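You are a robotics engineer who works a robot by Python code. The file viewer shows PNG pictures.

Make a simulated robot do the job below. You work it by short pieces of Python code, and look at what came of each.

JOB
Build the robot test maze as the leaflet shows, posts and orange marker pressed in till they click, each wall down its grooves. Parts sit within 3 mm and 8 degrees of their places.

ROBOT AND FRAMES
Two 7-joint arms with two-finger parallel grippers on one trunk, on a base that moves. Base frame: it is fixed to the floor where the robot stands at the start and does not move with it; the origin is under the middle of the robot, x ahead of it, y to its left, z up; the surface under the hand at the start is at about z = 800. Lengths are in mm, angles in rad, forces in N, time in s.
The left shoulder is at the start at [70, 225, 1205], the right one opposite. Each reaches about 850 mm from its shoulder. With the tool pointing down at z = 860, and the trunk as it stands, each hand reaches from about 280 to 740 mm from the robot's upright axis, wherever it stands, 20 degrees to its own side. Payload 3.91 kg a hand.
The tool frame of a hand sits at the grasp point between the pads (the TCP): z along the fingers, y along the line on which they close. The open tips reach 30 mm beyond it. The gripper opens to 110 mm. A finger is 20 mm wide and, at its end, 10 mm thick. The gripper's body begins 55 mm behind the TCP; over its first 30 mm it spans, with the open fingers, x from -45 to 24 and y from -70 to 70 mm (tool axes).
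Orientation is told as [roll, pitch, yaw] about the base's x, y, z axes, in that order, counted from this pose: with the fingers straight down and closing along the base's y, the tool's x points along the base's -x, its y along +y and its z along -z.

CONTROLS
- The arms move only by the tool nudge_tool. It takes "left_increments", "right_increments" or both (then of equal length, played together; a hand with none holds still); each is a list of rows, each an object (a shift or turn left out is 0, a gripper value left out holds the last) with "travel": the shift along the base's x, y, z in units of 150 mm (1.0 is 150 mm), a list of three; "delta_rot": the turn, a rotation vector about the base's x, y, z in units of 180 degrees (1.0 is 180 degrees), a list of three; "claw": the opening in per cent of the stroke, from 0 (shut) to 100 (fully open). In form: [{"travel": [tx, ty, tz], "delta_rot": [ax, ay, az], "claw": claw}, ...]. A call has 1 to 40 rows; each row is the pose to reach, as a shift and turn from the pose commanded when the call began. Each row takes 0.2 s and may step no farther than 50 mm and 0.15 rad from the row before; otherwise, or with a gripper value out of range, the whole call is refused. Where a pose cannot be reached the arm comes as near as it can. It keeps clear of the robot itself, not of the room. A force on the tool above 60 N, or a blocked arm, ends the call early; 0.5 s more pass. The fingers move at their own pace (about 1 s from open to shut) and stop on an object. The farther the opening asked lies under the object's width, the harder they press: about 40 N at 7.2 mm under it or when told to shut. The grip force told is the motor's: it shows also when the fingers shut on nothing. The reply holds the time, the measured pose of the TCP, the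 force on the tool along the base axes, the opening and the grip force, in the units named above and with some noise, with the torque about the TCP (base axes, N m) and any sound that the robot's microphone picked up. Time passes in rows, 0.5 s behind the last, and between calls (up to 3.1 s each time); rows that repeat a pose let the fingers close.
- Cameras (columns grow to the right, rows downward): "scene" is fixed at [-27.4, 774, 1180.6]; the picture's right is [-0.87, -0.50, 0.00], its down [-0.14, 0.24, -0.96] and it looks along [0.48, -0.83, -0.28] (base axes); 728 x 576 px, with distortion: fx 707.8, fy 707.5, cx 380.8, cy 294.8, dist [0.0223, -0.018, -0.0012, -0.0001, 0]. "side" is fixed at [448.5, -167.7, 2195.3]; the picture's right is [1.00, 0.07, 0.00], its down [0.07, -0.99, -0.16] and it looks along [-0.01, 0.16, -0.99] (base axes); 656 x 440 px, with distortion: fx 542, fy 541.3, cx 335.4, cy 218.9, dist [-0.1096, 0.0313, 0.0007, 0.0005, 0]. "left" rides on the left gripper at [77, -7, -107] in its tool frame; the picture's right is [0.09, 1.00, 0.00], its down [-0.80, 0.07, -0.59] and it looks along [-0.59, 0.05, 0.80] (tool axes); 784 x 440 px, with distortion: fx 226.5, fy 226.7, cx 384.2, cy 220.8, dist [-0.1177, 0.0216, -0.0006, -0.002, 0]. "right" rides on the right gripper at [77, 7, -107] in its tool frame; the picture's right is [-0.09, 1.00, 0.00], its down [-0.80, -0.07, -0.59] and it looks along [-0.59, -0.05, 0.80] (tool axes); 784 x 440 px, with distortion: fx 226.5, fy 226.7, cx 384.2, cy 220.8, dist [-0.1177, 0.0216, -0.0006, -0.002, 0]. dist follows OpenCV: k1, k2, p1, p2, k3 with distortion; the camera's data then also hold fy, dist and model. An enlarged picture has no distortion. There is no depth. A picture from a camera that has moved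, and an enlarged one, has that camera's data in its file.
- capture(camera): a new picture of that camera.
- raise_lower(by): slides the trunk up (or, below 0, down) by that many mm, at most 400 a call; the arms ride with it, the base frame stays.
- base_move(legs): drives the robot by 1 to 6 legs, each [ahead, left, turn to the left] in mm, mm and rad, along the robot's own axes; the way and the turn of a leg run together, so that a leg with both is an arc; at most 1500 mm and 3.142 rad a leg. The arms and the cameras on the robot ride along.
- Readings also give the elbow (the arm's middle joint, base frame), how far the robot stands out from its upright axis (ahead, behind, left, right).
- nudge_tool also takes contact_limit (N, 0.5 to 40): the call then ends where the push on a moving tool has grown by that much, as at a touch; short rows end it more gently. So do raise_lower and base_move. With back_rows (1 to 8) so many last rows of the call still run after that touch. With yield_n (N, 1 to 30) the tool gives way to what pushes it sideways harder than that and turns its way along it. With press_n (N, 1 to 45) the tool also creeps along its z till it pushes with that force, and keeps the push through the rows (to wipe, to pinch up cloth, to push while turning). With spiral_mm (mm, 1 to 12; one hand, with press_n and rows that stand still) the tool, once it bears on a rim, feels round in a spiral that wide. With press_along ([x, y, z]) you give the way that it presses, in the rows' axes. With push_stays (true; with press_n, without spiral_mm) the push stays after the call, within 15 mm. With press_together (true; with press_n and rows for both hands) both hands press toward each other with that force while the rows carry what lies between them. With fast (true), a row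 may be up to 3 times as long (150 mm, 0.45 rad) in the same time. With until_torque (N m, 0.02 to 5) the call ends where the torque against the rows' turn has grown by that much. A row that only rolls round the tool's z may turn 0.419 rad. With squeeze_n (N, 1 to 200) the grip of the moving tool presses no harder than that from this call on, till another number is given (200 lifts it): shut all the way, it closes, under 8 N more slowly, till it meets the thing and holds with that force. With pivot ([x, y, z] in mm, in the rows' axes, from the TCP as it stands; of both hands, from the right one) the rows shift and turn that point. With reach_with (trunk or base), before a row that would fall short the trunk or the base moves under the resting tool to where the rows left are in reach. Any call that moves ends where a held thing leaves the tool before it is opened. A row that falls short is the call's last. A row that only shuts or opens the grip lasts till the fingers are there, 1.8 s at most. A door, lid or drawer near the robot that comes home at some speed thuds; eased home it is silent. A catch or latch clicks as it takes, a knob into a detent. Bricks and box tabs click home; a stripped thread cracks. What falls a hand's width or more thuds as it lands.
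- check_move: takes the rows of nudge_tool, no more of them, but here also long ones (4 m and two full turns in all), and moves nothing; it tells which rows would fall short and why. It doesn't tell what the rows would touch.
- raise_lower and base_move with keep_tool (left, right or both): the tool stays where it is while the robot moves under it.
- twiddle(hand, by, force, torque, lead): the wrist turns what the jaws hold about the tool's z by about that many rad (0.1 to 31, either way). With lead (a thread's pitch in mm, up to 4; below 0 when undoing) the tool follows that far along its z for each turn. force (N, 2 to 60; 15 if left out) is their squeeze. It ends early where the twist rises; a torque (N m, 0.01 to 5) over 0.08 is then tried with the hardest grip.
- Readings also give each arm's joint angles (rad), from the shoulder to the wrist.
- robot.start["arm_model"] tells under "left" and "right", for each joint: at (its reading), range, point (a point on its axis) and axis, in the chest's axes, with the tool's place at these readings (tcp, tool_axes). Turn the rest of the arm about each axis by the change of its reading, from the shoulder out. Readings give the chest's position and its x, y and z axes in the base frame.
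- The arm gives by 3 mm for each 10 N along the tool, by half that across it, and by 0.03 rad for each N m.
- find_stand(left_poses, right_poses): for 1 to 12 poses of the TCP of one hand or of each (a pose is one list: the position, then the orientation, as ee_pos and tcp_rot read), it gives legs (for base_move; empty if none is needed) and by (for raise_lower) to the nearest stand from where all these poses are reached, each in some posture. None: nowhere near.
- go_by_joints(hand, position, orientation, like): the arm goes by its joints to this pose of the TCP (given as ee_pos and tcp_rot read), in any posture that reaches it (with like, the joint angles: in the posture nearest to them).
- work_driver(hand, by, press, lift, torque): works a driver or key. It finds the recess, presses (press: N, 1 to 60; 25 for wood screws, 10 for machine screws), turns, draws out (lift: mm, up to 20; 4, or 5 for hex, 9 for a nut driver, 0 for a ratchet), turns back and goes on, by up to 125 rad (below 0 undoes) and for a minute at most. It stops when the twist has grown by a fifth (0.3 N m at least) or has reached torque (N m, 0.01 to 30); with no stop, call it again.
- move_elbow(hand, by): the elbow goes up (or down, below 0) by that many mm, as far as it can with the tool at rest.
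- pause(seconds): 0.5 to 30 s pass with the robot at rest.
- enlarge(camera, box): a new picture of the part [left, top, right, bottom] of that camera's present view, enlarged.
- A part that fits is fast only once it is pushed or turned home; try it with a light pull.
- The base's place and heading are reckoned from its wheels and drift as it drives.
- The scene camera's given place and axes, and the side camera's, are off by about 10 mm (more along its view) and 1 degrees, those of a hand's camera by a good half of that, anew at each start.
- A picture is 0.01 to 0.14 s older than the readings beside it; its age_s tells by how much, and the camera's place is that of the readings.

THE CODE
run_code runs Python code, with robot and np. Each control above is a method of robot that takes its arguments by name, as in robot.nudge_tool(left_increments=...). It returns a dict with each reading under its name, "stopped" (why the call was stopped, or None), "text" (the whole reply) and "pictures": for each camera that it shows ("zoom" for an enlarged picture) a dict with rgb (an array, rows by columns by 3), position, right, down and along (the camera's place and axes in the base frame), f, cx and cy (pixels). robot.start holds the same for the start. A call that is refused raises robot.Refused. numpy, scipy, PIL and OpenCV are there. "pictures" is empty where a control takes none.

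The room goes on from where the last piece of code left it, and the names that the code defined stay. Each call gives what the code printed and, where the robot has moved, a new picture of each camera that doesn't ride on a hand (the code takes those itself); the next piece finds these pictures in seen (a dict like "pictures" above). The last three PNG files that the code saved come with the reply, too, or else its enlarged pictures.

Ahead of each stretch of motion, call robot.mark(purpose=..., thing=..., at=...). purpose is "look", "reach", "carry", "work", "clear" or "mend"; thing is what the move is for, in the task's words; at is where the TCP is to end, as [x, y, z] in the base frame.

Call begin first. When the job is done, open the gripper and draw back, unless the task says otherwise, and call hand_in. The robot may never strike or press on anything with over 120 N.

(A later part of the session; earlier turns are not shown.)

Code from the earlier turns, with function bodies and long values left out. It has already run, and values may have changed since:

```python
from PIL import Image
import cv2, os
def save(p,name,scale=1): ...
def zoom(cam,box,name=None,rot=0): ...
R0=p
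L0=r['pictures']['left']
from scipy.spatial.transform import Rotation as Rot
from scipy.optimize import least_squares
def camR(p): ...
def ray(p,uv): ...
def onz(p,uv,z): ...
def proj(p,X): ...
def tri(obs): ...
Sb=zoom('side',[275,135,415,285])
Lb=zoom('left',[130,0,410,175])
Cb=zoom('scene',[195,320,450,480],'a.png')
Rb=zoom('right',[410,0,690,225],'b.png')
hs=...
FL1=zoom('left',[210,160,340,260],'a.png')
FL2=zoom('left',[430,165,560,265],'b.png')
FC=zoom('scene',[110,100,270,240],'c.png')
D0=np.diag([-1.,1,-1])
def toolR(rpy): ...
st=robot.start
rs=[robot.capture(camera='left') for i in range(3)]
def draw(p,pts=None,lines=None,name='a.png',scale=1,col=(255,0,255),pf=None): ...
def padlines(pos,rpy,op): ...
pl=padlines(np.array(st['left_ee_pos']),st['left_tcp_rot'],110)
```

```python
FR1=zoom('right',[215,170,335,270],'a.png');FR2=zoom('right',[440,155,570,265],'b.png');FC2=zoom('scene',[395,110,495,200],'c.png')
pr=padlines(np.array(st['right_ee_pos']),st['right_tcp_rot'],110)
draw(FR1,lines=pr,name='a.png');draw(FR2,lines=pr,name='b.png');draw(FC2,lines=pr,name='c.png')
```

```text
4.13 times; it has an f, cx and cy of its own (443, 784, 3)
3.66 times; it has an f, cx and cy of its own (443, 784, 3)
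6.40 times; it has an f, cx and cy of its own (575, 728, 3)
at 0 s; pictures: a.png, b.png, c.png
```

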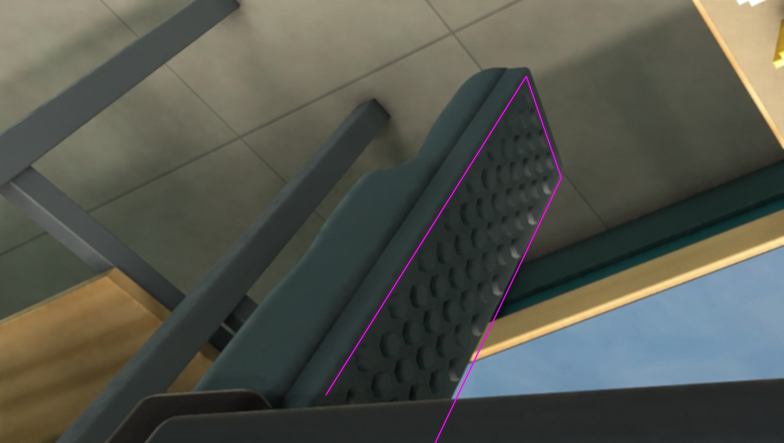

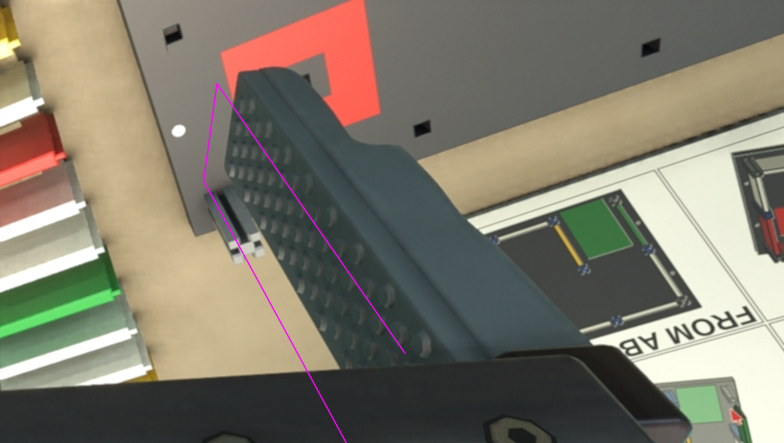

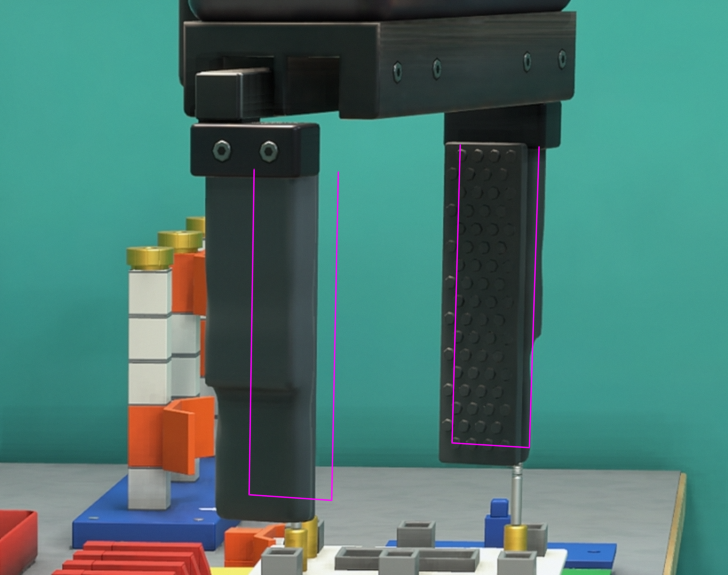

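```python
def mount(h):
    s=1 if h=='left' else -1
    a=np.radians(36.5);Rz=Rot.from_euler('z',-s*np.radians(5.05)).as_matrix()
    Rm=Rz@np.array([[0,1,0],[-np.cos(a),0,-np.sin(a)],[-np.sin(a),0,np.cos(a)]]).T
    return Rm,Rz@np.array([77.3,0,-107.])
MNT={h:mount(h) for h in('left','right')}
def tcp_from_pic(p,h):
    Rm,tm=MNT[h];Rt=camR(p)@Rm.T;return np.array(p['position'])-Rt@tm,Rt
for h,p in (('left',L0),('right',R0)):
    t,Rt=tcp_from_pic(p,h);print(t,Rot.from_matrix(Rt@D0).as_euler('xyz').round(4).tolist(),st[h+'_ee_pos'])
PAR={};PRI={}
def addpar(n,v,s=None,m=None):
    PAR[n]=np.atleast_1d(np.array(v,float))
    if s is not None: PRI[n]=(PAR[n].copy() if m is None else np.array(m,float),np.broadcast_to(np.array(s,float),PAR[n].shape).copy())
for c in('scene','side'): addpar(c,np.zeros(6),[8,8,14,.015,.015,.015])
for c in('left','right'): addpar(c,np.zeros(6),[4,4,6,.008,.008,.008])
def tag(p,cam,grp=None):
    p['cam']=cam;p['grp']=grp;p['R']=camR(p);p['position']=np.array(p['position'],float)
    if grp and 'g_'+grp not in PAR: addpar('g_'+grp,np.zeros(6),[.4,.4,.4,.0015,.0015,.0015])
    return p
def campose(p,Q=None,noise=True):
    Q=Q or PAR;d=Q[p['cam']];R=p['R'];t=p['position']+R@d[:3];R=R@Rot.from_rotvec(d[3:]).as_matrix()
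    if noise and p['grp']:
        g=Q['g_'+p['grp']];t=t+g[:3];R=Rot.from_rotvec(g[3:]).as_matrix()@R
    return R,t
def cor(p,Q=None,noise=True):
    R,t=campose(p,Q,noise);q=dict(p);q['position']=t;q['right'],q['down'],q['along']=R.T;return q
def cproj(p,X,Q=None,noise=True):
    R,t=campose(p,Q,noise);c=(np.atleast_2d(X)-t)@R;n=c[:,:2]/c[:,2:]
    d=p.get('dist',None)
    if d is not None:
        r2=(n**2).sum(1);x,y=n.T;k=1+d[0]*r2+d[1]*r2**2+d[4]*r2**3
        n=np.c_[x*k+2*d[2]*x*y+d[3]*(r2+2*x*x),y*k+d[2]*(r2+2*y*y)+2*d[3]*x*y]
    return n*[p['f'],p.get('fy',p['f'])]+[p['cx'],p['cy']]
def Rz(a): c,s=np.cos(a),np.sin(a);return np.array([[c,-s,0],[s,c,0],[0,0,1.]])
addpar('board',[305,183,815,.344],[30,30,10,.1]);addpar('P',98,5)
def B(Q,u,v,z=0):  # u along rows (to the right), v away from the robot
    b=Q['board'];return b[:3]+Rz(b[3])@np.array([v,-u,z])
def node(Q,i,j,z=0): return B(Q,i*Q['P'][0],j*Q['P'][0],z)
addpar('dot',[5,49],10);addpar('green',[20,85,3,95],15);addpar('red',[30,13],10);addpar('hole',4.5,2)
OBS=[]
def pt(p,uv,fn,s=1.,noise=True,lab=''): OBS.append(dict(k='p',p=p,uv=np.array(uv,float),fn=fn,s=s,noise=noise,lab=lab))
def resid(o,Q):
    q=cproj(o['p'],o['fn'](Q),Q,o['noise'])
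    if o['k']=='p': return (q[0]-o['uv'])/o['s']
    d=q[1]-q[0];n=np.array([-d[1],d[0]])/np.linalg.norm(d);return (o['uv']-q[0])@n/o['s']
def solve(free=None,obs=None,verbose=True):
    obs=OBS if obs is None else obs
    names=list(PAR) if free is None else list(free);x0=np.concatenate([PAR[n] for n in names]);ix=np.cumsum([0]+[len(PAR[n]) for n in names])
    def un(x):
        Q=dict(PAR)
        for k,n in enumerate(names): Q[n]=x[ix[k]:ix[k+1]]
        return Q
    def f(x):
        Q=un(x);return np.concatenate([resid(o,Q) for o in obs]+[(Q[n]-PRI[n][0])/PRI[n][1] for n in names if n in PRI])
    r=least_squares(f,x0,loss='soft_l1',f_scale=2,x_scale='jac',max_nfev=25);Q=un(r.x);PAR.update({n:Q[n].copy() for n in names})
    sd=np.sqrt(np.abs(np.diag(np.linalg.pinv(r.jac.T@r.jac))))
    if verbose:
        print('rms',np.sqrt((r.fun**2).mean()))
        for k,n in enumerate(names):
            if verbose==2 or not n.startswith('g_'): print(n,np.round(PAR[n],4).tolist(),'+-',np.round(sd[ix[k]:ix[k+1]],4).tolist())
for p in(Sb,):tag(p,'side')
for p in(Cb,FC,FC2):tag(p,'scene')
for p in(Lb,FL1,FL2,L0):tag(p,'left','L0')
for p in(Rb,FR1,FR2,R0):tag(p,'right','R0')
def H(i,j): return lambda Q:node(Q,i,j)
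def DOT(a,b): return lambda Q:B(Q,(-Q['dot'][0] if a==0 else 3*Q['P'][0]+Q['dot'][0]),Q['P'][0]+(2*b-1)*Q['dot'][1])
def GR(a,b): return lambda Q:B(Q,Q['green'][a],Q['green'][2+b])
def RD(a,b,k=0): return lambda Q:B(Q,2.5*Q['P'][0]+(2*a-1)*Q['red'][k],1.5*Q['P'][0]+(2*b-1)*Q['red'][k])
man={ 'S':(Sb,{H(0,1):(276,63),H(1,1):(305,168),H(2,1):(335,275),H(3,1):(366,384),H(1,2):(412,139),H(2,2):(444,245),H(2,0):(225,305),H(1,0):(196,197),H(2.5,1.5):(405,314),DOT(0,0):(219,67),DOT(0,1):(326,38),DOT(1,0):(313.5,411),DOT(1,1):(424,380),GR(0,0):(160,111),GR(0,1):(264,83),GR(1,1):(284,156),GR(1,0):(180,184),RD(0,0):(361,289),RD(1,1):(450,340)}),
'L':(Lb,{H(0,1):(640,125),H(1,1):(492,177),H(2,1):(359,224),H(3,1):(237,267),H(1,2):(553,334),H(2,2):(437,368),H(2,0):(246,17),H(2.5,1.5):(344,320),DOT(0,1):(675,214),DOT(1,0):(164,187),DOT(1,1):(276,342),GR(0,1):(608,101),GR(1,1):(503,139),RD(0,0):(353,262),RD(1,1):(336,373)}),
'C':(Cb,{H(0,1):(325,425),H(1,1):(388,314),H(2,1):(439,225),H(3,1):(481,152),H(1,2):(163,299),H(2,2):(235,213),H(2,0):(651,238),H(2.5,1.5):(362,182),DOT(0,0):(449,447),DOT(0,1):(189.5,427),DOT(1,0):(579,150),DOT(1,1):(391,140),GR(1,1):(415,332),GR(1,0):(647,347),GR(0,0):(625,427)}),
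'R':(Rb,{H(0,1):(546,177),H(1,1):(405,236),H(2,1):(285,286),H(3,1):(181,328),H(1,2):(399,334),H(2,2):(295,371),H(2,0):(272,169),H(1,0):(414,99),DOT(0,0):(582,97),DOT(0,1):(545,235),DOT(1,0):(157,287),DOT(1,1):(184,372),GR(0,0):(563,6),GR(0,1):(528,167),GR(1,1):(428,210),GR(1,0):(440,67)})}
for k,(p,d) in man.items():
    for fn,uv in d.items(): pt(p,uv,fn,1.,lab='man')
def TP(p,h,x):
    t,Rt=tcp_from_pic(p,h);X=t+Rt@np.array(x,float);return lambda Q:X
def TPF(p,h,fn):
    t,Rt=tcp_from_pic(p,h);return lambda Q:t+Rt@np.array(fn(Q),float)
addpar('tip',[9.7,29.7,55],[.5,.5,.4])
def tipf(sx,sy): return lambda Q:[sx*Q['tip'][0],sy*Q['tip'][2],Q['tip'][1]]
for p,h,sy,a,b in((FL1,'left',-1,(537,74),(546,181)),(FL2,'left',1,(246,105),(214,199)),(FR1,'right',-1,(528,68),(563,170)),(FR2,'right',1,(238,72),(224,170))):
    pt(p,a,TPF(p,h,tipf(1,sy)),2,False,'tip');pt(p,b,TPF(p,h,tipf(-1,sy)),3,False,'tip')
pt(FC,(503,453),TPF(L0,'left',tipf(-1,-1)),2,lab='tip');pt(FC,(559,458),TPF(L0,'left',tipf(1,-1)),3,lab='tip');pt(FC,(241,526),TPF(L0,'left',tipf(1,1)),2,lab='tip')
pt(FC2,(439,462),TPF(R0,'right',tipf(-1,-1)),2,lab='tip');pt(FC2,(518,466),TPF(R0,'right',tipf(1,-1)),3,lab='tip');pt(FC2,(315,521),TPF(R0,'right',tipf(1,1)),3,lab='tip')
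solve(verbose=2)
for o in OBS:
    if o['lab']=='tip':print(resid(o,PAR)*o['s'],end=' ')
```

```text
[ 496.44  240.95 1088.23] [-0.0004, -0.0004, -0.0001] [497.5, 239.9, 1088.6]
[ 405.42 -179.88 1080.75] [-0.001, 0.0007, -0.0009] [404.4, -180.0, 1080.7]
rms 0.44047677478994396
scene [-3.0375, 4.0184, 8.2723, 0.0103, 0.0041, 0.0091] +- [2.1519, 1.1544, 2.0133, 0.0012, 0.0022, 0.0014]
side [-1.8345, 1.9105, -6.2525, -0.0038, -0.0084, -0.0045] +- [7.3133, 7.2228, 3.354, 0.0051, 0.0052, 0.0027]
left [-0.4987, 1.5269, -2.7866, 0.0053, -0.003, 0.0026] +- [0.6017, 0.6588, 1.0669, 0.0035, 0.0031, 0.002]
right [-0.691, 1.0477, 3.1775, -0.008, -0.0072, 0.0026] +- [0.5066, 0.5908, 1.0278, 0.0031, 0.0027, 0.0022]
board [292.4905, 177.5025, 815.2698, 0.3425] +- [0.8355, 0.5723, 0.8231, 0.0021]
P [99.4771] +- [0.2166]
dot [10.2226, 49.6818] +- [0.2833, 0.1905]
green [15.1156, 84.2034, -11.6003, 84.4671] +- [0.3676, 0.3958, 0.2995, 0.3132]
red [31.5719, 13.0] +- [0.305, 10.0]
hole [4.5] +- [2.0]
g_L0 [-0.0126, -0.0778, 0.1629, -0.0004, 0.0, 0.0002] +- [0.3869, 0.3871, 0.4004, 0.0014, 0.0014, 0.0014]
g_R0 [0.0427, 0.0678, 0.0685, -0.0001, -0.0004, 0.0001] +- [0.3894, 0.3964, 0.392, 0.0015, 0.0015, 0.0014]
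tip [9.8045, 29.7113, 55.6384] +- [0.166, 0.4939, 0.3037]
[-0.47 -0.41] [ 4.77 -2.58] [-0.43  0.08] [-0.96  2.97] [-0.05 -0.45] [ 0.36 -0.72] [-0.11  0.38] [-0.81  0.42] [0.18 0.75] [1.43 0.89] [-0.54 -0.42] [ 0.47 -0.63] [-2.3  -0.63] [ 0.42 -2.16]
at 0 s; pictures: none, as the robot has not moved
```

```python
from scipy.ndimage import map_coordinates,gaussian_filter
def edgepts(p,A,Bp,w=4,n=9,fr=(.15,.85),noise=True,chan=None,pol=0,mins=4):
    if 'sm' not in p: p['sm']=gaussian_filter(p['rgb'].astype(np.float32),(.8,.8,0))
    X=np.array([A+(Bp-A)*t for t in np.linspace(*fr,n)]);q=cproj(p,X,None,noise);e=cproj(p,np.array([A,Bp]),None,noise);d=e[1]-e[0];L=np.linalg.norm(d);d/=L;nn=np.array([-d[1],d[0]])
    s=np.arange(-w-1,w+1.01,.25);out=[];Hh,Ww=p['rgb'].shape[:2]
    for c in q:
        if not(w+3<c[0]<Ww-w-3 and w+3<c[1]<Hh-w-3): continue
        ks=np.linspace(-1,1,5)*min(3,L*(fr[1]-fr[0])/n/2)
        P=c+s[:,None,None]*nn+ks[None,:,None]*d
        v=np.stack([map_coordinates(p['sm'][...,k],[P[...,1],P[...,0]],order=1).mean(1) for k in range(3)],1)
        v=(v/255)**2.2 if chan=='lin' else v/255
        g=np.linalg.norm(v[4:]-v[:-4],axis=1)*255;ss=s[2:-2];k=g.argmax()
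        if k<2 or k>len(g)-3 or g[k]<mins: continue
        m=np.clip(g-.6*g[k],0,None);m[np.abs(ss-ss[k])>2]=0
        out.append(c+nn*(m@ss)/m.sum())
    return np.array(out)
def ln(p,fa,fb,w=4,n=9,s=.4,fr=(.15,.85),noise=True,lab='edge',minn=3,store=None,**k):
    A,Bp=fa(PAR),fb(PAR);u=edgepts(p,A,Bp,w,n,fr,noise,**k)
    if len(u)<minn: return None
    # robust line, keep two summary points
    best=None
    for i in range(len(u)):
        for j in range(i+1,len(u)):
            d=u[j]-u[i];nn=np.array([-d[1],d[0]])/np.linalg.norm(d);m=np.abs((u-u[i])@nn)<.5
            if best is None or m.sum()>best.sum(): best=m
    if best.sum()<max(minn,.55*len(u)): return None
    u=u[best];c=u.mean(0);d=np.linalg.svd(u-c)[2][0];t=(u-c)@d;uv=np.array([c+d*t.std(),c-d*t.std()])
    o=dict(k='l',p=p,uv=uv,fn=lambda Q:np.array([fa(Q),fb(Q)]),s=s,noise=noise,lab=lab);(OBS if store is None else store).append(o);return o
def HC(i,j,a,b): return lambda Q:B(Q,i*Q['P'][0]+(2*a-1)*Q['hole'][0],j*Q['P'][0]+(2*b-1)*Q['hole'][0])
SQ=[((0,0),(0,1)),((0,1),(1,1)),((1,1),(1,0)),((1,0),(0,0))]
def blob(p,X,rad,noise=True):
    c=cproj(p,X,None,noise)[0];x,y=np.round(c).astype(int);r=int(rad)
    if x-r<0 or y-r<0 or x+r>=p['rgb'].shape[1] or y+r>=p['rgb'].shape[0]: return None
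    w=p['rgb'][y-r:y+r+1,x-r:x+r+1].astype(float).min(2);bg=np.median(w);hi=np.percentile(w,99.5)
    if hi-bg<40: return None
    m=np.clip((w-bg)/(hi-bg)*1.6-.3,0,1)
    from scipy.ndimage import label,binary_dilation
    lb,n=label(m>.5)
    if lb[r,r]==0: return None
    k=lb==lb[r,r]
    if k[0].any() or k[-1].any() or k[:,0].any() or k[:,-1].any(): return None
    m=m*binary_dilation(k,iterations=2);yy,xx=np.mgrid[-r:r+1,-r:r+1]
    return np.array([x+(m*xx).sum()/m.sum(),y+(m*yy).sum()/m.sum()])
def pxmm(p,X): R,t=campose(p);return p['f']/((X-t)@R[:,2])
def boardobs(p,w=3,holes=(),green=True,red=True,dots=True,s=.4,store=None):
    n0=len(OBS if store is None else store)
    for a,b in SQ:
        if green: ln(p,GR(*a),GR(*b),w,11,s,lab='green',store=store,mins=15)
        if red:
            ln(p,RD(*a),RD(*b),w,11,s,lab='red',store=store,mins=15);ln(p,RD(*a,1),RD(*b,1),w,7,s,lab='redi',store=store,mins=15)
        for ij in holes: ln(p,HC(*ij,*a),HC(*ij,*b),w,4,s*2,fr=(.25,.75),lab='hole',store=store,mins=8)
    if dots:
        for a in(0,1):
            for b in(0,1):
                X=DOT(a,b)(PAR);uv=blob(p,X,pxmm(p,X)*6+w)
                if uv is not None:(OBS if store is None else store).append(dict(k='p',p=p,uv=uv,fn=DOT(a,b),s=s,noise=True,lab='dot'))
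    return len(OBS if store is None else store)-n0
HOLES=[(1,2),(2,2),(0,1),(1,1),(2,1),(3,1),(1,0),(2,0),(2.5,1.5)]
for o in OBS:
    if o['lab']=='man':o['s']=2.
for p in(Sb,Lb,Cb,Rb): print(boardobs(p,3,HOLES))
solve(verbose=2)
def rep(labs=None):
    import collections
    d=collections.defaultdict(list)
    for o in OBS: d[(o['p']['cam'],o['p']['grp'],o['lab'])]+=list(resid(o,PAR)*o['s'])
    for k,v in d.items(): print(k,len(v),round(float(np.sqrt(np.mean(np.square(v)))),2),round(float(np.abs(v).max()),2))
rep()
T1=tag(zoom('side',[270,90,380,165]),'side');T2=tag(zoom('scene',[130,410,270,535],'a.png'),'scene');T3=tag(zoom('scene',[270,410,410,550],'b.png'),'scene');T4=tag(zoom('left',[365,0,505,130],'c.png'),'left','L0')
```

```text
52
45
52
46
rms 0.5354183275814888
scene [0.0751, 2.8548, 5.1135, 0.0084, 0.0012, 0.0083] +- [1.5215, 0.6876, 1.4338, 0.0005, 0.0015, 0.0008]
side [-1.7255, -1.3011, -7.9335, -0.0061, -0.0086, -0.0064] +- [6.2275, 5.9142, 2.1459, 0.0042, 0.0044, 0.0017]
left [-1.4739, 2.1773, -3.3472, 0.0087, 0.0025, 0.0031] +- [0.4528, 0.5374, 0.8731, 0.0025, 0.0023, 0.0018]
right [-0.5666, 1.0179, 2.8183, -0.0084, -0.0075, 0.0003] +- [0.4205, 0.5015, 0.8282, 0.0022, 0.0021, 0.0018]
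board [291.4816, 177.5063, 814.3715, 0.3449] +- [0.6233, 0.4227, 0.6891, 0.0015]
P [99.6679] +- [0.1563]
dot [10.0206, 49.8415] +- [0.1147, 0.1004]
green [14.9445, 84.6939, -12.0033, 84.6536] +- [0.1439, 0.1927, 0.1224, 0.1604]
red [31.943, 11.9379] +- [0.0786, 0.0654]
hole [3.917] +- [0.0376]
g_L0 [0.1152, -0.1107, 0.3944, -0.0003, -0.0003, 0.0003] +- [0.3733, 0.3737, 0.4271, 0.0014, 0.0014, 0.0014]
g_R0 [0.08, 0.1626, 0.0367, -0.0001, -0.0004, 0.0006] +- [0.3687, 0.4008, 0.3735, 0.0015, 0.0014, 0.0014]
tip [9.8394, 29.7283, 55.7978] +- [0.1611, 0.4941, 0.2521]
('side', None, 'man') 38 0.43 1.13
('left', 'L0', 'man') 30 0.66 1.82
('scene', None, 'man') 30 0.48 1.23
('right', 'R0', 'man') 32 0.54 1.7
('left', 'L0', 'tip') 8 2.35 5.01
('right', 'R0', 'tip') 8 0.92 1.32
('scene', None, 'tip') 12 1.53 2.77
('side', None, 'green') 8 0.07 0.12
('side', None, 'red') 8 0.09 0.14
('side', None, 'redi') 8 0.1 0.13
('side', None, 'hole') 72 0.39 0.71
('side', None, 'dot') 8 0.06 0.15
('left', 'L0', 'green') 6 0.18 0.26
('left', 'L0', 'red') 8 0.12 0.16
('left', 'L0', 'redi') 8 0.07 0.11
('left', 'L0', 'hole') 62 0.35 1.09
('left', 'L0', 'dot') 6 0.16 0.29
('scene', None, 'green') 8 0.09 0.22
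('scene', None, 'red') 8 0.13 0.22
('scene', None, 'redi') 8 0.14 0.24
('scene', None, 'hole') 72 0.51 2.04
('scene', None, 'dot') 8 0.42 0.66
('right', 'R0', 'green') 8 0.23 0.39
('right', 'R0', 'red') 8 0.93 1.96
('right', 'R0', 'redi') 4 0.25 0.39
('right', 'R0', 'hole') 64 0.4 0.74
('right', 'R0', 'dot') 8 0.09 0.22
5.83 times; it has an f, cx and cy of its own (444, 656, 3)
4.60 times; it has an f, cx and cy of its own (575, 728, 3)
4.11 times; it has an f, cx and cy of its own (575, 728, 3)
2.72 times; it has an f, cx and cy of its own (443, 784, 3)
at 0 s; pictures: a.png, b.png, c.png
```

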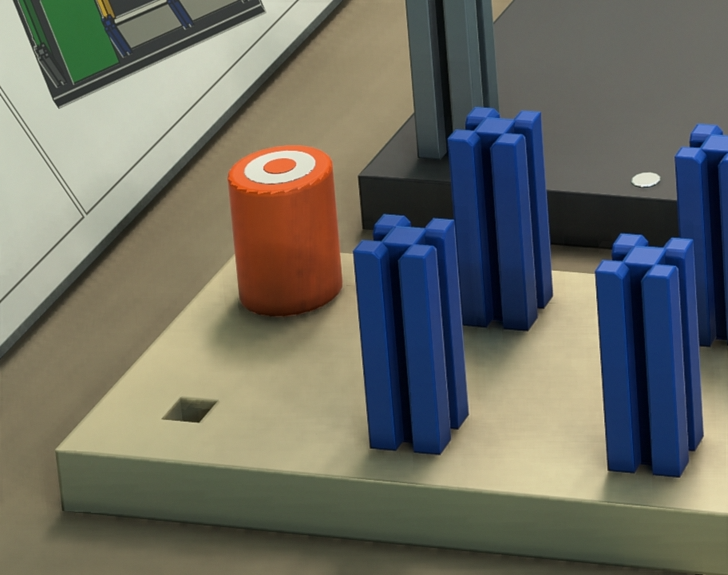

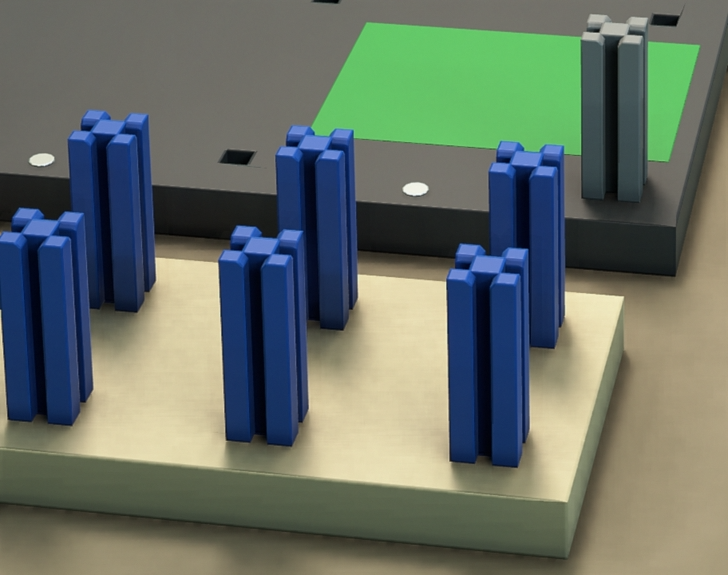

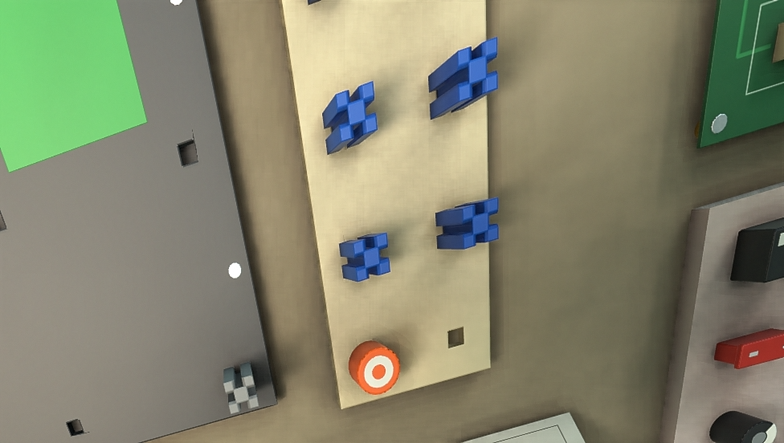

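```python
PRI['P']=(np.array([100.]),np.array([.03]))
OBS[:]=[o for o in OBS if not(o['p'] is Rb and o['lab'] in('red','redi'))]
solve(verbose=2)
def ctri(obs):
    X=tri([(cor(p),uv) for p,uv in obs]);return X,[np.round(cproj(p,X)[0]-uv,1).tolist() for p,uv in obs]
def toB(X):
    b=PAR['board'];d=Rz(b[3]).T@(np.array(X)-b[:3]);return np.array([-d[1],d[0],d[2]])
tr={'A0':[(T3,(526,159)),(T1,(103,267))],'A1':[(T3,(316,143)),(T1,(210,237))],'A2':[(T3,(108,127)),(T1,(319,208)),(T4,(356,111))],'A3':[(T2,(495,126)),(T1,(426,180)),(T4,(371,257))],
'B0':[(T3,(488,264)),(T1,(76,167))],'B1':[(T3,(261,246)),(T1,(183,138))],'B2':[(T3,(41,228)),(T2,(645,256)),(T1,(291,109)),(T4,(477,68))],'B3':[(T2,(404,235)),(T1,(397,80)),(T4,(481,221))],
'M':[(T2,(280,165)),(T1,(535,162)),(T4,(378,372))],'hole':[(T2,(190,410)),(T1,(504,88)),(T4,(456,338))],'c00':[(T3,(615,30)),(T1,(121,424))],'c02':[(T1,(557,305)),(T4,(245,394))]}
for k,o in tr.items():
    X,e=ctri(o);print(k,X,toB(X),e)
W1=tag(zoom('scene',[235,280,355,375],'a.png'),'scene');W2=tag(zoom('scene',[335,280,455,375],'b.png'),'scene');W3=tag(zoom('side',[345,258,460,335],'c.png'),'side')
```

```text
rms 0.47242887860184885
scene [1.8717, 3.1979, 2.6762, 0.0084, -0.0005, 0.008] +- [1.2887, 0.6666, 0.8229, 0.0005, 0.0013, 0.0007]
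side [-1.5972, -1.3641, -11.466, -0.0063, -0.0088, -0.008] +- [6.2352, 5.9307, 1.2981, 0.0042, 0.0044, 0.0016]
left [-1.647, 2.2966, -4.1102, 0.0088, 0.0038, 0.0027] +- [0.4513, 0.5382, 0.8199, 0.0025, 0.0022, 0.0018]
right [-0.7525, 0.9897, 2.0818, -0.0092, -0.0067, -0.0009] +- [0.4214, 0.5142, 0.8085, 0.0023, 0.0021, 0.0018]
board [290.705, 177.6235, 813.6241, 0.3465] +- [0.5045, 0.4271, 0.5897, 0.0014]
P [99.989] +- [0.0302]
dot [9.9786, 49.9925] +- [0.1142, 0.0695]
green [15.0426, 84.9879, -12.0268, 84.9191] +- [0.1369, 0.1307, 0.1225, 0.0988]
red [32.0071, 11.9944] +- [0.0664, 0.0652]
hole [3.9295] +- [0.0372]
g_L0 [0.1023, 0.0851, 0.4568, 0.0001, -0.0003, 0.0007] +- [0.373, 0.3585, 0.4448, 0.0014, 0.0014, 0.0015]
g_R0 [0.0669, -0.1653, 0.0808, -0.001, -0.0005, 0.0005] +- [0.3698, 0.3644, 0.3782, 0.0015, 0.0015, 0.0014]
tip [9.896, 29.7388, 56.0435] +- [0.1647, 0.4944, 0.2408]
A0 [276.52 247.79 857.23] [-70.82  10.49  43.6 ] [[-2.3, -0.1], [-1.1, 0.5]]
A1 [322.78 265.08 857.52] [-71.37  59.87  43.9 ] [[-1.7, -0.1], [-0.8, 0.4]]
A2 [369.99 281.96 857.54] [-71.21 110.01  43.91] [[-0.5, -0.3], [-0.6, 0.6], [0.5, 0.5]]
A3 [416.84 298.78 857.36] [-71.12 159.78  43.74] [[0.3, -0.1], [0.5, 0.2], [0.3, -0.5]]
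B0 [260.19 292.77 857.3 ] [-118.67   10.41   43.67] [[-2.9, -0.1], [-1.3, 0.6]]
B1 [306.88 309.96 857.31] [-118.98   60.15   43.68] [[-1.2, -0.1], [-0.5, 0.3]]
B2 [353.57 326.97 857.36] [-119.12  109.85   43.74] [[-0.4, -0.1], [-0.4, -0.2], [-1.0, 0.4], [0.0, 1.1]]
B3 [400.15 344.17 857.77] [-119.49  159.5    44.14] [[1.1, 0.1], [-0.0, -0.2], [0.0, 0.5]]
M [464.4  315.62 843.88] [-70.81 210.24  30.25] [[-0.9, -0.0], [-0.2, -0.1], [-0.3, -0.1]]
hole [448.01 361.09 813.32] [-119.14  210.26   -0.3 ] [[-1.9, -0.1], [-0.2, -0.5], [-0.8, -0.5]]
c00 [291.02 177.26 856.96] [ 0.45  0.18 43.34] [[-1.7, -0.0], [-0.9, 0.4]]
c02 [479.11 247.68 852.09] [ -1.91 201.    38.46] [[0.7, -0.3], [-0.3, -0.6]]
6.04 times; it has an f, cx and cy of its own (575, 728, 3)
6.04 times; it has an f, cx and cy of its own (575, 728, 3)
5.64 times; it has an f, cx and cy of its own (444, 656, 3)
at 0 s; pictures: a.png, b.png, c.png
```

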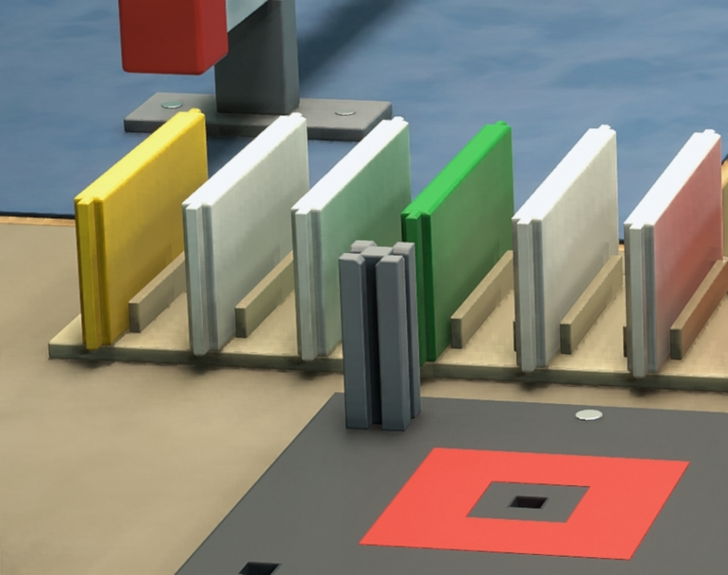

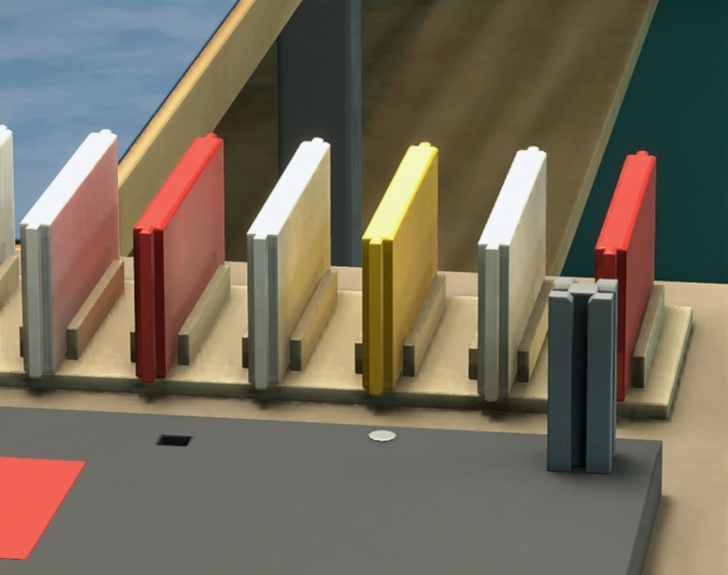

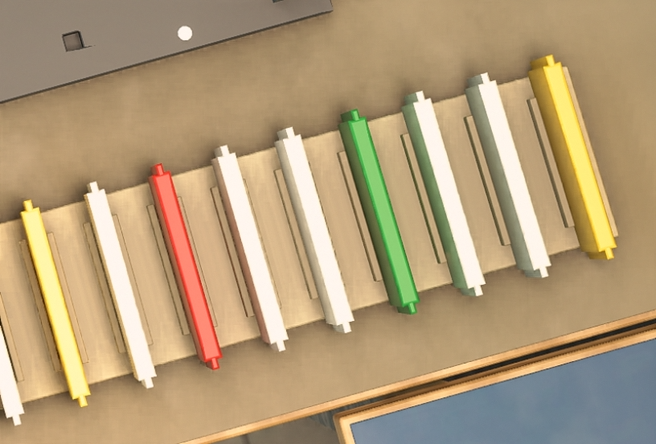

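```python
wl={10:((W1,(84,203),(196,110)),(W3,(549,56),(610,258))),9:((W1,(193,208),(298,113)),(W3,(484,74),(545,277))),8:((W1,(302,212),(399,118)),(W3,(419,92),(479,295))),7:((W1,(412,216),(503,123)),(W3,(354,110),(413,313))),6:((W1,(524,221),(606,126)),(W3,(289,128),(347,331))),5:((W1,(636,226),(710,130)),(W3,(223,146),(282,350))),4:((W2,(147,231),(212,135)),(W3,(158,164),(215,368))),3:((W2,(261,236),(317,139)),(W3,(93,182),(150,387))),2:((W2,(376,241),(424,144)),(W3,(27,200),(84,405)))}
for k,(a,b) in wl.items():
    X,e=ctri([(a[0],a[1]),(b[0],b[1])]);Y,e2=ctri([(a[0],a[2]),(b[0],b[2])]);print(k,toB(X),toB(Y),e,e2)
for uv in((492,247),(533,148),(609,252),(642,152)): print(toB(onz(cor(W2),uv,813.6+30)[0]))
C0=tag(robot.start['pictures']['scene'],'scene');S0=tag(robot.start['pictures']['side'],'side')
for nm,a,b in(('top right',(117,185),(498,186)),('bottom right',(234,367),(419,222))):
    X,e=ctri([(C0,a),(S0,b)]);print(nm,X,toB(X),e)
X,e=ctri([(C0,(65,543)),(L0,(502,123))]);print('bottom left',X,toB(X),e)
# post width, groove
for uv in((582,197),(604,199),(618,200),(641,201),(447,461),(476,463),(491,465),(518,467)): print(toB(onz(cor(T3),uv,813.6)[0]))
for uv in((533,67),(560,59),(545,57),(552,55)): print(toB(onz(cor(W3),uv,813.6+30)[0]))
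for uv in((85,349),(100,350),(130,331),(130,303),(50,343),(50,358)): print(toB(onz(cor(W1),uv,813.6-10)[0]))
```

```text
10 [364.47 300.01  31.98] [456.15 299.94  31.88] [[-1.0, -0.1], [-0.5, 0.3]] [[-0.5, -0.1], [-0.3, 0.2]]
9 [364.45 269.9   31.97] [456.48 269.88  32.15] [[-1.2, -0.1], [-0.6, 0.4]] [[-0.9, -0.1], [-0.5, 0.3]]
8 [364.4  239.9   32.24] [456.24 239.93  31.96] [[-1.0, -0.1], [-0.5, 0.3]] [[-0.3, -0.0], [-0.2, 0.1]]
7 [364.36 209.93  32.51] [456.08 209.7   31.81] [[-0.8, -0.1], [-0.4, 0.2]] [[-0.8, -0.1], [-0.5, 0.3]]
6 [364.36 179.88  32.53] [455.81 179.7   32.24] [[-1.3, -0.1], [-0.7, 0.4]] [[-0.4, -0.0], [-0.2, 0.1]]
5 [364.17 149.75  32.6 ] [456.14 149.96  32.23] [[-0.5, -0.0], [-0.3, 0.1]] [[-0.5, -0.0], [-0.3, 0.2]]
4 [364.19 119.66  32.65] [455.8  119.69  32.14] [[-1.5, -0.1], [-0.8, 0.4]] [[-0.2, -0.0], [-0.1, 0.0]]
3 [364.17  89.83  32.69] [456.12  90.1   32.15] [[-1.7, -0.1], [-0.9, 0.4]] [[-0.1, -0.0], [-0.0, 0.0]]
2 [363.99  59.8   32.79] [455.92  60.18  32.03] [[-1.1, -0.0], [-0.6, 0.3]] [[-0.2, -0.0], [-0.1, 0.1]]
[372.17  30.68  29.98]
[463.39  30.74  29.98]
[372.42   0.65  29.98]
[463.87   0.62  29.98]
top right [ 770.3   105.12 1064.26] [231.07 426.47 250.64] [[-0.6, -0.2], [-0.3, 0.2]]
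bottom right [635.14  51.9  805.81] [235.22 281.27  -7.81] [[-2.9, -0.4], [-1.3, 0.9]]
bottom left [480.46 443.   805.22] [-185.17  268.6    -8.41] [[-0.8, -0.2], [-0.2, -0.4]]
[-7.08  7.13 -0.02]
[-7.22  1.44 -0.02]
[-7.17 -2.14 -0.02]
[-6.76 -7.98 -0.02]
[-126.75   17.78   -0.02]
[-126.47   11.45   -0.02]
[-126.69    8.11   -0.02]
[-126.48    2.23   -0.02]
[367.14 292.41  29.98]
[366.93 304.99  29.98]
[364.32 298.84  29.98]
[364.29 302.09  29.98]
[367.25 303.01 -10.02]
[367.07 298.73 -10.02]
[383.45 296.12 -10.02]
[406.56 304.32 -10.02]
[370.57 314.13 -10.02]
[358.79 309.71 -10.02]
at 0 s; pictures: none, as the robot has not moved
```

```python
def Bw(u,v,z=0): return B(PAR,u,v,z)
def yawR(a): return Rz(a)@D0
def pose(h):
    p=robot.capture(camera=h)['pictures'][h];return tcp_from_pic(p,h)
def row(dp,dR=None,claw=None):
    r={'travel':[float(x) for x in np.array(dp)/150]}
    if dR is not None: r['delta_rot']=[float(x) for x in Rot.from_matrix(dR).as_rotvec()/np.pi]
    if claw is not None: r['claw']=float(np.clip(claw/1.1,0,100))
    return r
TH=PAR['board'][3]
tl,Rl=pose('left');trr,Rr=pose('right')
for yaw in(TH,TH-np.pi/2):
    pts=[Bw(-71,160,110),Bw(-71,160,42),Bw(-119,10,42),Bw(-119,160,42),Bw(-71,210,42),Bw(100,200,42),Bw(200,200,42),Bw(250,150,42),Bw(300,100,42),Bw(200,0,42),Bw(100,0,42),Bw(0,100,42)]
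    r=robot.check_move(left_increments=[row(x-tl,yawR(yaw)@Rl.T) for x in pts]);print(yaw,r['text'])
for yaw,pts in((TH+np.pi/2,[Bw(410,300,120),Bw(410,300,40),Bw(410,0,40),Bw(50,200,50),Bw(250,200,50),Bw(150,0,50),Bw(250,0,50)]),(TH,[Bw(300,150,120),Bw(300,150,50),Bw(200,150,50),Bw(0,150,50),Bw(0,50,50),Bw(100,50,50),Bw(300,50,50)]),(TH+np.pi,[Bw(300,150,120),Bw(300,150,50),Bw(200,150,50),Bw(0,150,50),Bw(0,50,50),Bw(100,50,50),Bw(300,50,50)])):
    rows=[row(Bw(410,150,150)-trr,yawR(TH+np.pi/2)@Rr.T)]+[row(x-trr,yawR(yaw)@Rr.T) for x in pts]
    r=robot.check_move(right_increments=rows);print(yaw,r['text'])
print(r.keys())
```

```text
0.346486168158573 left hand would fall short: row 9, 10, 11, 12 (row 9: joint 5, 7 at its end (1 is at the shoulder); short by 31.0 mm and 0.0 rad; another posture of the arm reaches the last pose; with reach_with the robot looks for a place from which the rows are in reach)
-1.2243101586363236 every row is in reach
1.9172824949534695 right hand would fall short: row 2, 3, 4, 5, 6 (row 2: joint 3 at its end (1 is at the shoulder); short by 41.0 mm and 0.0 rad; another posture of the arm reaches the last pose; with reach_with the robot looks for a place from which the rows are in reach)
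0.346486168158573 right hand would fall short: row 5, 6 (row 5: the arm would meet the robot's body; short by 87.0 mm and 0.0 rad; another posture of the arm reaches the last pose; with reach_with the robot looks for a place from which the rows are in reach)
3.488078821748366 right hand would fall short: row 2, 3, 4, 5, 6, 7, 8 (row 2: joint 5, 7 at its end (1 is at the shoulder); short by 57.0 mm and 2.304 rad; another posture of the arm reaches the last pose; with reach_with the robot looks for a place from which the rows are in reach)
dict_keys(['stopped', 'text', 'right hand would fall short', 'pictures'])
at 0 s; pictures: scene, side
```

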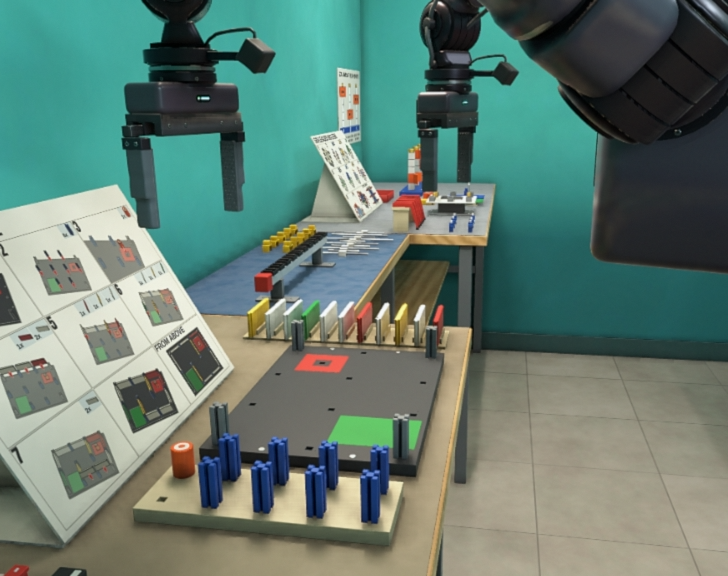

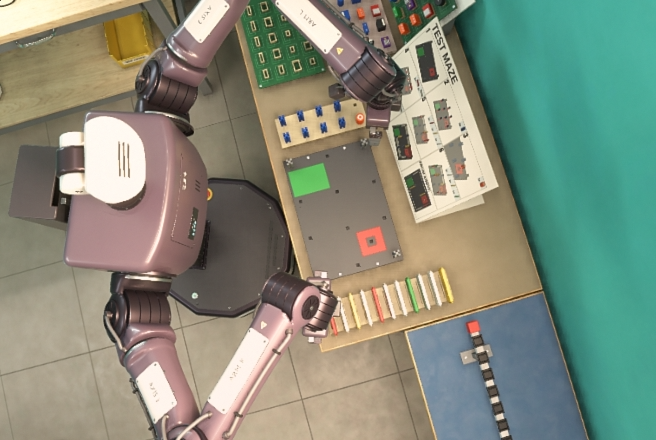

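```python
AM=st['arm_model']
def fk(h,q,chest=np.array([3.8,-.4,1205.1])):
    m=AM[h];R=np.eye(3);t=np.zeros(3);pts=[];axs=[]
    for k in range(7):
        a=np.array(m['axis'][k]);a/=np.linalg.norm(a);p=np.array(m['point'][k])
        pts.append(R@p+t+chest);axs.append(R@a)
        Rk=Rot.from_rotvec(a*(q[k]-m['at'][k])).as_matrix();t=t+R@(p-Rk@p);R=R@Rk
    Rt=np.array(m['tool_axes']).T
    return R@np.array(m['tcp'])+t+chest,R@Rt,np.array(pts),np.array(axs)
def ik(h,X,Rt,q0,chest=np.array([3.8,-.4,1205.1]),it=60,wm=.02):
    lo,hi=np.array(AM[h]['range']).T;q=np.clip(np.array(q0,float),lo,hi);mid=(lo+hi)/2;hw=(hi-lo)/2
    for i in range(it):
        p,R,P,A=fk(h,q,chest);e=np.r_[(X-p)/300,Rot.from_matrix(Rt@R.T).as_rotvec()]
        J=np.r_[np.cross(A,p-P).T/300,A.T];act=np.ones(7)
        for _ in range(3):
            Jp=(J*act).T@np.linalg.inv((J*act)@(J*act).T+1e-4*np.eye(6));g=-((q-mid)/hw)**7*act*(.3 if i<it-8 else 0)
            dq=Jp@e+(np.diag(act)-Jp@(J*act))@g
            bad=((q+dq>hi)&(q>hi-1e-6))|((q+dq<lo)&(q<lo+1e-6))
            if not (bad&(act>0)).any():break
            act[bad]=0
        dq*=min(1,.3/np.abs(dq).max());q=np.clip(q+dq,lo,hi)
    p,R,P,A=fk(h,q,chest)
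    return q,np.linalg.norm(X-p),np.linalg.norm(Rot.from_matrix(Rt@R.T).as_rotvec()),P[3],np.minimum(q-lo,hi-q).min()
for dz in(0,-100,100):
  ch=np.array([3.8,-.4,1205.1+dz]);print('dz',dz)
  for h,yaw,pts in(('left',TH,[(-71,160),(-119,10),(100,200),(300,100),(200,0),(100,0)]),('left',TH-np.pi/2,[(-71,160),(-119,10),(100,200),(300,100),(200,0),(100,0)]),('right',TH+np.pi/2,[(410,0),(410,150),(410,300),(50,200),(250,200),(150,0)]),('right',TH,[(300,150),(0,150),(0,50),(100,50),(300,50)])):
    q=np.array(st[h+'_joint angles'])
    for u,v in pts:
        q,e,er,el,mg=ik(h,Bw(u,v,45),yawR(yaw),q,ch);print(h,round(np.degrees(yaw)),(u,v),q,round(e,1),round(er,3),el.round(),round(mg,2))
```

```text
dz 0
left 20 (-71, 160) [ 1.57  1.12 -1.85  1.91 -1.3  -0.09  2.69] 0.0 0.0 [ 216.  487. 1200.] 0.16
left 20 (-119, 10) [ 1.2   1.51 -1.59  2.44 -1.33 -0.31  2.8 ] 0.0 0.0 [ 104.  523. 1192.] 0.08
left 20 (100, 200) [ 1.54  0.55 -1.8   1.49 -1.33 -0.01  2.86] 0.0 0.0 [ 335.  364. 1193.] 0.14
left 20 (300, 100) [ 1.39 -0.08 -1.59  1.03 -1.47 -0.14  3.  ] 6.7 0.018 [ 362.  181. 1151.] 0.0
left 20 (200, 0) [ 1.09  0.37 -1.4   1.68 -1.47 -0.37  3.  ] 53.8 0.202 [ 325.  315. 1077.] 0.0
left 20 (100, 0) [ 0.98  0.77 -1.33  2.06 -1.47 -0.39  3.  ] 44.5 0.177 [ 263.  419. 1082.] 0.0
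left -70 (-71, 160) [ 1.64  1.11 -1.94  1.91 -1.27 -0.07  1.13] 0.0 0.0 [ 219.  485. 1209.] 0.19
left -70 (-119, 10) [ 1.23  1.51 -1.63  2.44 -1.33 -0.31  1.23] 0.0 0.0 [ 104.  523. 1192.] 0.08
left -70 (100, 200) [ 1.66  0.51 -1.99  1.52 -1.2   0.1   1.35] 0.0 0.0 [ 339.  356. 1223.] 0.26
left -70 (300, 100) [ 1.63 -0.11 -1.98  1.18 -1.21  0.21  1.67] 0.0 0.0 [ 365.  173. 1217.] 0.26
left -70 (200, 0) [ 1.7   0.15 -1.98  1.87 -1.16  0.02  2.04] 0.0 0.0 [ 367.  251. 1238.] 0.31
left -70 (100, 0) [ 1.7   0.48 -2.02  2.16 -1.18 -0.11  1.98] 0.0 0.0 [ 342.  347. 1232.] 0.28
right 110 (410, 0) [ 1.67  0.83 -1.99  1.9  -1.23 -0.04  0.7 ] 0.0 0.0 [ 285. -434. 1220.] 0.24
right 110 (410, 150) [ 1.63  0.39 -2.    1.21 -1.21  0.2   0.5 ] 0.0 0.0 [ 354. -322. 1216.] 0.25
right 110 (410, 300) [ 1.41 -0.25 -2.57  0.07 -1.07  1.02  0.39] 50.9 0.139 [ 350. -140. 1143.] 0.0
right 110 (50, 200) [ 1.38 -0.4  -1.72  0.61 -1.41 -0.01  0.7 ] 65.1 0.048 [ 332.  -90. 1153.] 0.0
right 110 (250, 200) [ 1.6  -0.08 -2.01  0.91 -1.23  0.29  0.68] 0.0 0.0 [ 367. -185. 1206.] 0.24
right 110 (150, 0) [ 1.72  0.05 -1.99  1.85 -1.14  0.04  1.43] 0.0 0.0 [ 367. -222. 1243.] 0.33
right 20 (300, 150) [ 1.61  0.21 -1.94  1.27 -1.24  0.15  2.3 ] 0.0 0.0 [ 367. -269. 1212.] 0.23
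right 20 (0, 150) [ 1.28 -0.4  -1.47  0.84 -1.47 -0.33  2.43] 28.7 0.08 [ 328.  -90. 1133.] 0.0
right 20 (0, 50) [ 1.38 -0.4  -1.68  1.17 -1.47 -0.14  2.8 ] 0.6 0.002 [ 333.  -90. 1155.] 0.0
right 20 (100, 50) [ 1.55 -0.1  -1.83  1.52 -1.32 -0.    2.84] 0.0 0.0 [ 366. -176. 1195.] 0.15
right 20 (300, 50) [ 1.64  0.46 -1.93  1.76 -1.23 -0.    2.52] 0.0 0.0 [ 347. -341. 1218.] 0.23
dz -100
left 20 (-71, 160) [ 2.06  1.11 -2.11  2.02 -1.4   0.15  2.78] 0.0 0.0 [ 204.  486. 1167.] 0.06
left 20 (-119, 10) [ 2.56  1.39 -2.57  2.51 -1.47  0.11  2.96] 19.5 0.035 [ 118.  518. 1150.] 0.0
left 20 (100, 200) [ 1.87  0.54 -1.95  1.6  -1.35  0.25  2.96] 0.0 0.0 [ 326.  364. 1178.] 0.05
left 20 (300, 100) [ 1.72 -0.13 -1.78  1.02 -1.47  0.29  3.  ] 23.5 0.077 [ 361.  166. 1146.] 0.0
left 20 (200, 0) [ 1.59  0.33 -1.62  1.65 -1.47  0.17  3.  ] 74.7 0.291 [ 360.  302. 1111.] 0.0
left 20 (100, 0) [ 1.49  0.84 -1.52  2.12 -1.47  0.06  3.  ] 68.2 0.261 [ 283.  435. 1090.] 0.0
left -70 (-71, 160) [ 2.09  1.1  -2.15  2.02 -1.38  0.16  1.21] 0.0 0.0 [ 204.  485. 1172.] 0.08
left -70 (-119, 10) [ 2.56  1.39 -2.57  2.51 -1.47  0.11  1.39] 19.5 0.035 [ 118.  518. 1150.] 0.0
left -70 (100, 200) [ 1.97  0.51 -2.09  1.63 -1.23  0.33  1.43] 0.0 0.0 [ 322.  355. 1202.] 0.23
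left -70 (300, 100) [ 1.93 -0.1  -2.02  1.32 -1.19  0.47  1.77] 0.0 0.0 [ 350.  176. 1202.] 0.28
left -70 (200, 0) [ 2.02  0.17 -1.94  1.98 -1.13  0.3   2.14] 0.0 0.0 [ 340.  258. 1231.] 0.34
left -70 (100, 0) [ 2.05  0.5  -1.98  2.29 -1.17  0.21  2.1 ] 0.0 0.0 [ 313.  352. 1226.] 0.22
right 110 (410, 0) [ 2.05  0.82 -2.11  2.01 -1.28  0.22  0.79] 0.0 0.0 [ 266. -433. 1197.] 0.19
right 110 (410, 150) [ 1.91  0.38 -2.11  1.32 -1.25  0.41  0.57] 0.0 0.0 [ 341. -322. 1192.] 0.22
right 110 (410, 300) [ 1.66 -0.21 -2.57  0.29 -1.15  1.1   0.4 ] 50.0 0.132 [ 360. -151. 1117.] 0.0
right 110 (50, 200) [ 1.66 -0.4  -1.67  0.78 -1.47  0.15  0.84] 24.2 0.07 [ 337.  -90. 1129.] 0.0
right 110 (250, 200) [ 1.87 -0.06 -2.1   1.06 -1.23  0.53  0.79] 0.0 0.0 [ 357. -189. 1186.] 0.24
right 110 (150, 0) [ 2.05  0.08 -1.93  1.97 -1.09  0.32  1.53] 0.0 0.0 [ 339. -230. 1238.] 0.37
right 20 (300, 150) [ 1.9   0.21 -2.03  1.39 -1.25  0.39  2.39] 0.0 0.0 [ 353. -271. 1194.] 0.21
right 20 (0, 150) [ 1.66 -0.4  -1.63  0.98 -1.47  0.11  2.61] 26.0 0.075 [ 337.  -90. 1128.] 0.0
right 20 (0, 50) [ 1.82 -0.4  -1.74  1.33 -1.37  0.29  2.97] 0.0 0.0 [ 330.  -90. 1170.] 0.0
right 20 (100, 50) [ 1.86 -0.09 -1.79  1.64 -1.31  0.27  2.95] 0.0 0.0 [ 355. -180. 1187.] 0.05
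right 20 (300, 50) [ 1.96  0.46 -1.98  1.87 -1.24  0.27  2.61] 0.0 0.0 [ 328. -341. 1204.] 0.22
dz 100
left 20 (-71, 160) [ 1.08  1.05 -1.56  1.71 -1.19 -0.29  2.52] 0.0 0.0 [ 217.  475. 1228.] 0.28
left 20 (-119, 10) [ 0.63  1.38 -1.35  2.19 -1.05 -0.52  2.57] 0.0 0.0 [ 118.  515. 1247.] 0.32
left 20 (100, 200) [ 1.18  0.49 -1.56  1.26 -1.29 -0.27  2.64] 0.0 0.0 [ 322.  349. 1202.] 0.17
left 20 (300, 100) [ 0.9  -0.16 -0.98  0.76 -1.43 -0.92  2.56] 0.0 0.0 [ 307.  161. 1133.] 0.03
left 20 (200, 0) [ 0.82  0.26 -1.34  1.53 -1.47 -0.69  3.  ] 19.3 0.064 [ 289.  284. 1110.] 0.0
left 20 (100, 0) [ 0.74  0.6  -1.3   1.86 -1.47 -0.69  3.  ] 13.2 0.05 [ 247.  378. 1118.] 0.0
left -70 (-71, 160) [ 1.21  1.04 -1.73  1.72 -1.13 -0.24  0.98] 0.0 0.0 [ 226.  474. 1245.] 0.34
left -70 (-119, 10) [ 0.8   1.38 -1.53  2.19 -1.02 -0.51  1.01] 0.0 0.0 [ 124.  515. 1253.] 0.32
left -70 (100, 200) [ 1.34  0.47 -1.84  1.3  -1.16 -0.1   1.18] 0.0 0.0 [ 336.  344. 1238.] 0.31
left -70 (300, 100) [ 1.29 -0.15 -1.84  0.89 -1.22 -0.07  1.41] 0.0 0.0 [ 350.  161. 1221.] 0.24
left -70 (200, 0) [ 1.34  0.16 -1.95  1.64 -1.18 -0.25  1.82] 0.0 0.0 [ 359.  254. 1233.] 0.29
left -70 (100, 0) [ 1.3   0.5  -1.94  1.93 -1.18 -0.39  1.74] 0.0 0.0 [ 330.  352. 1227.] 0.29
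right 110 (410, 0) [ 1.29  0.79 -1.82  1.69 -1.15 -0.24  0.53] 0.0 0.0 [ 284. -425. 1240.] 0.32
right 110 (410, 150) [ 1.34  0.32 -1.83  0.96 -1.17  0.01  0.32] 0.0 0.0 [ 351. -302. 1234.] 0.29
right 110 (410, 300) [ 1.39 -0.13 -2.57  0.37 -0.68  0.87  0.75] 64.8 0.181 [ 357. -176. 1236.] 0.0
right 110 (50, 200) [ 0.86 -0.4  -0.34  0.39 -1.21 -1.5  -0.02] 109.5 0.292 [ 289. -102. 1142.] 0.0
right 110 (250, 200) [ 0.81 -0.17 -0.43  0.66 -1.06 -1.35 -0.45] 0.0 0.0 [ 295. -167. 1116.] 0.23
right 110 (150, 0) [-0.03 -0.05 -0.67  1.74 -0.31 -1.75 -0.95] 0.0 0.0 [  76. -199. 1006.] 0.26
right 20 (300, 150) [ 1.31  0.16 -1.8   1.02 -1.21 -0.08  2.1 ] 0.0 0.0 [ 357. -254. 1225.] 0.26
right 20 (0, 150) [ 0.35 -0.4  -0.75  1.07 -0.28 -1.57  0.77] 47.7 0.046 [ 177.  -96. 1057.] 0.0
right 20 (0, 50) [ 0.23 -0.34 -0.94  1.24 -0.08 -1.65  0.72] 0.0 0.0 [ 144. -109. 1038.] 0.06
right 20 (100, 50) [ 0.15 -0.16 -0.82  1.49  0.04 -1.71  0.45] 0.0 0.0 [ 128. -163. 1017.] 0.24
right 20 (300, 50) [ 0.06 -0.01 -0.38  1.68  0.09 -1.74 -0.05] 0.0 0.0 [ 105. -216. 1007.] 0.26
at 0 s; pictures: none, as the robot has not moved
```

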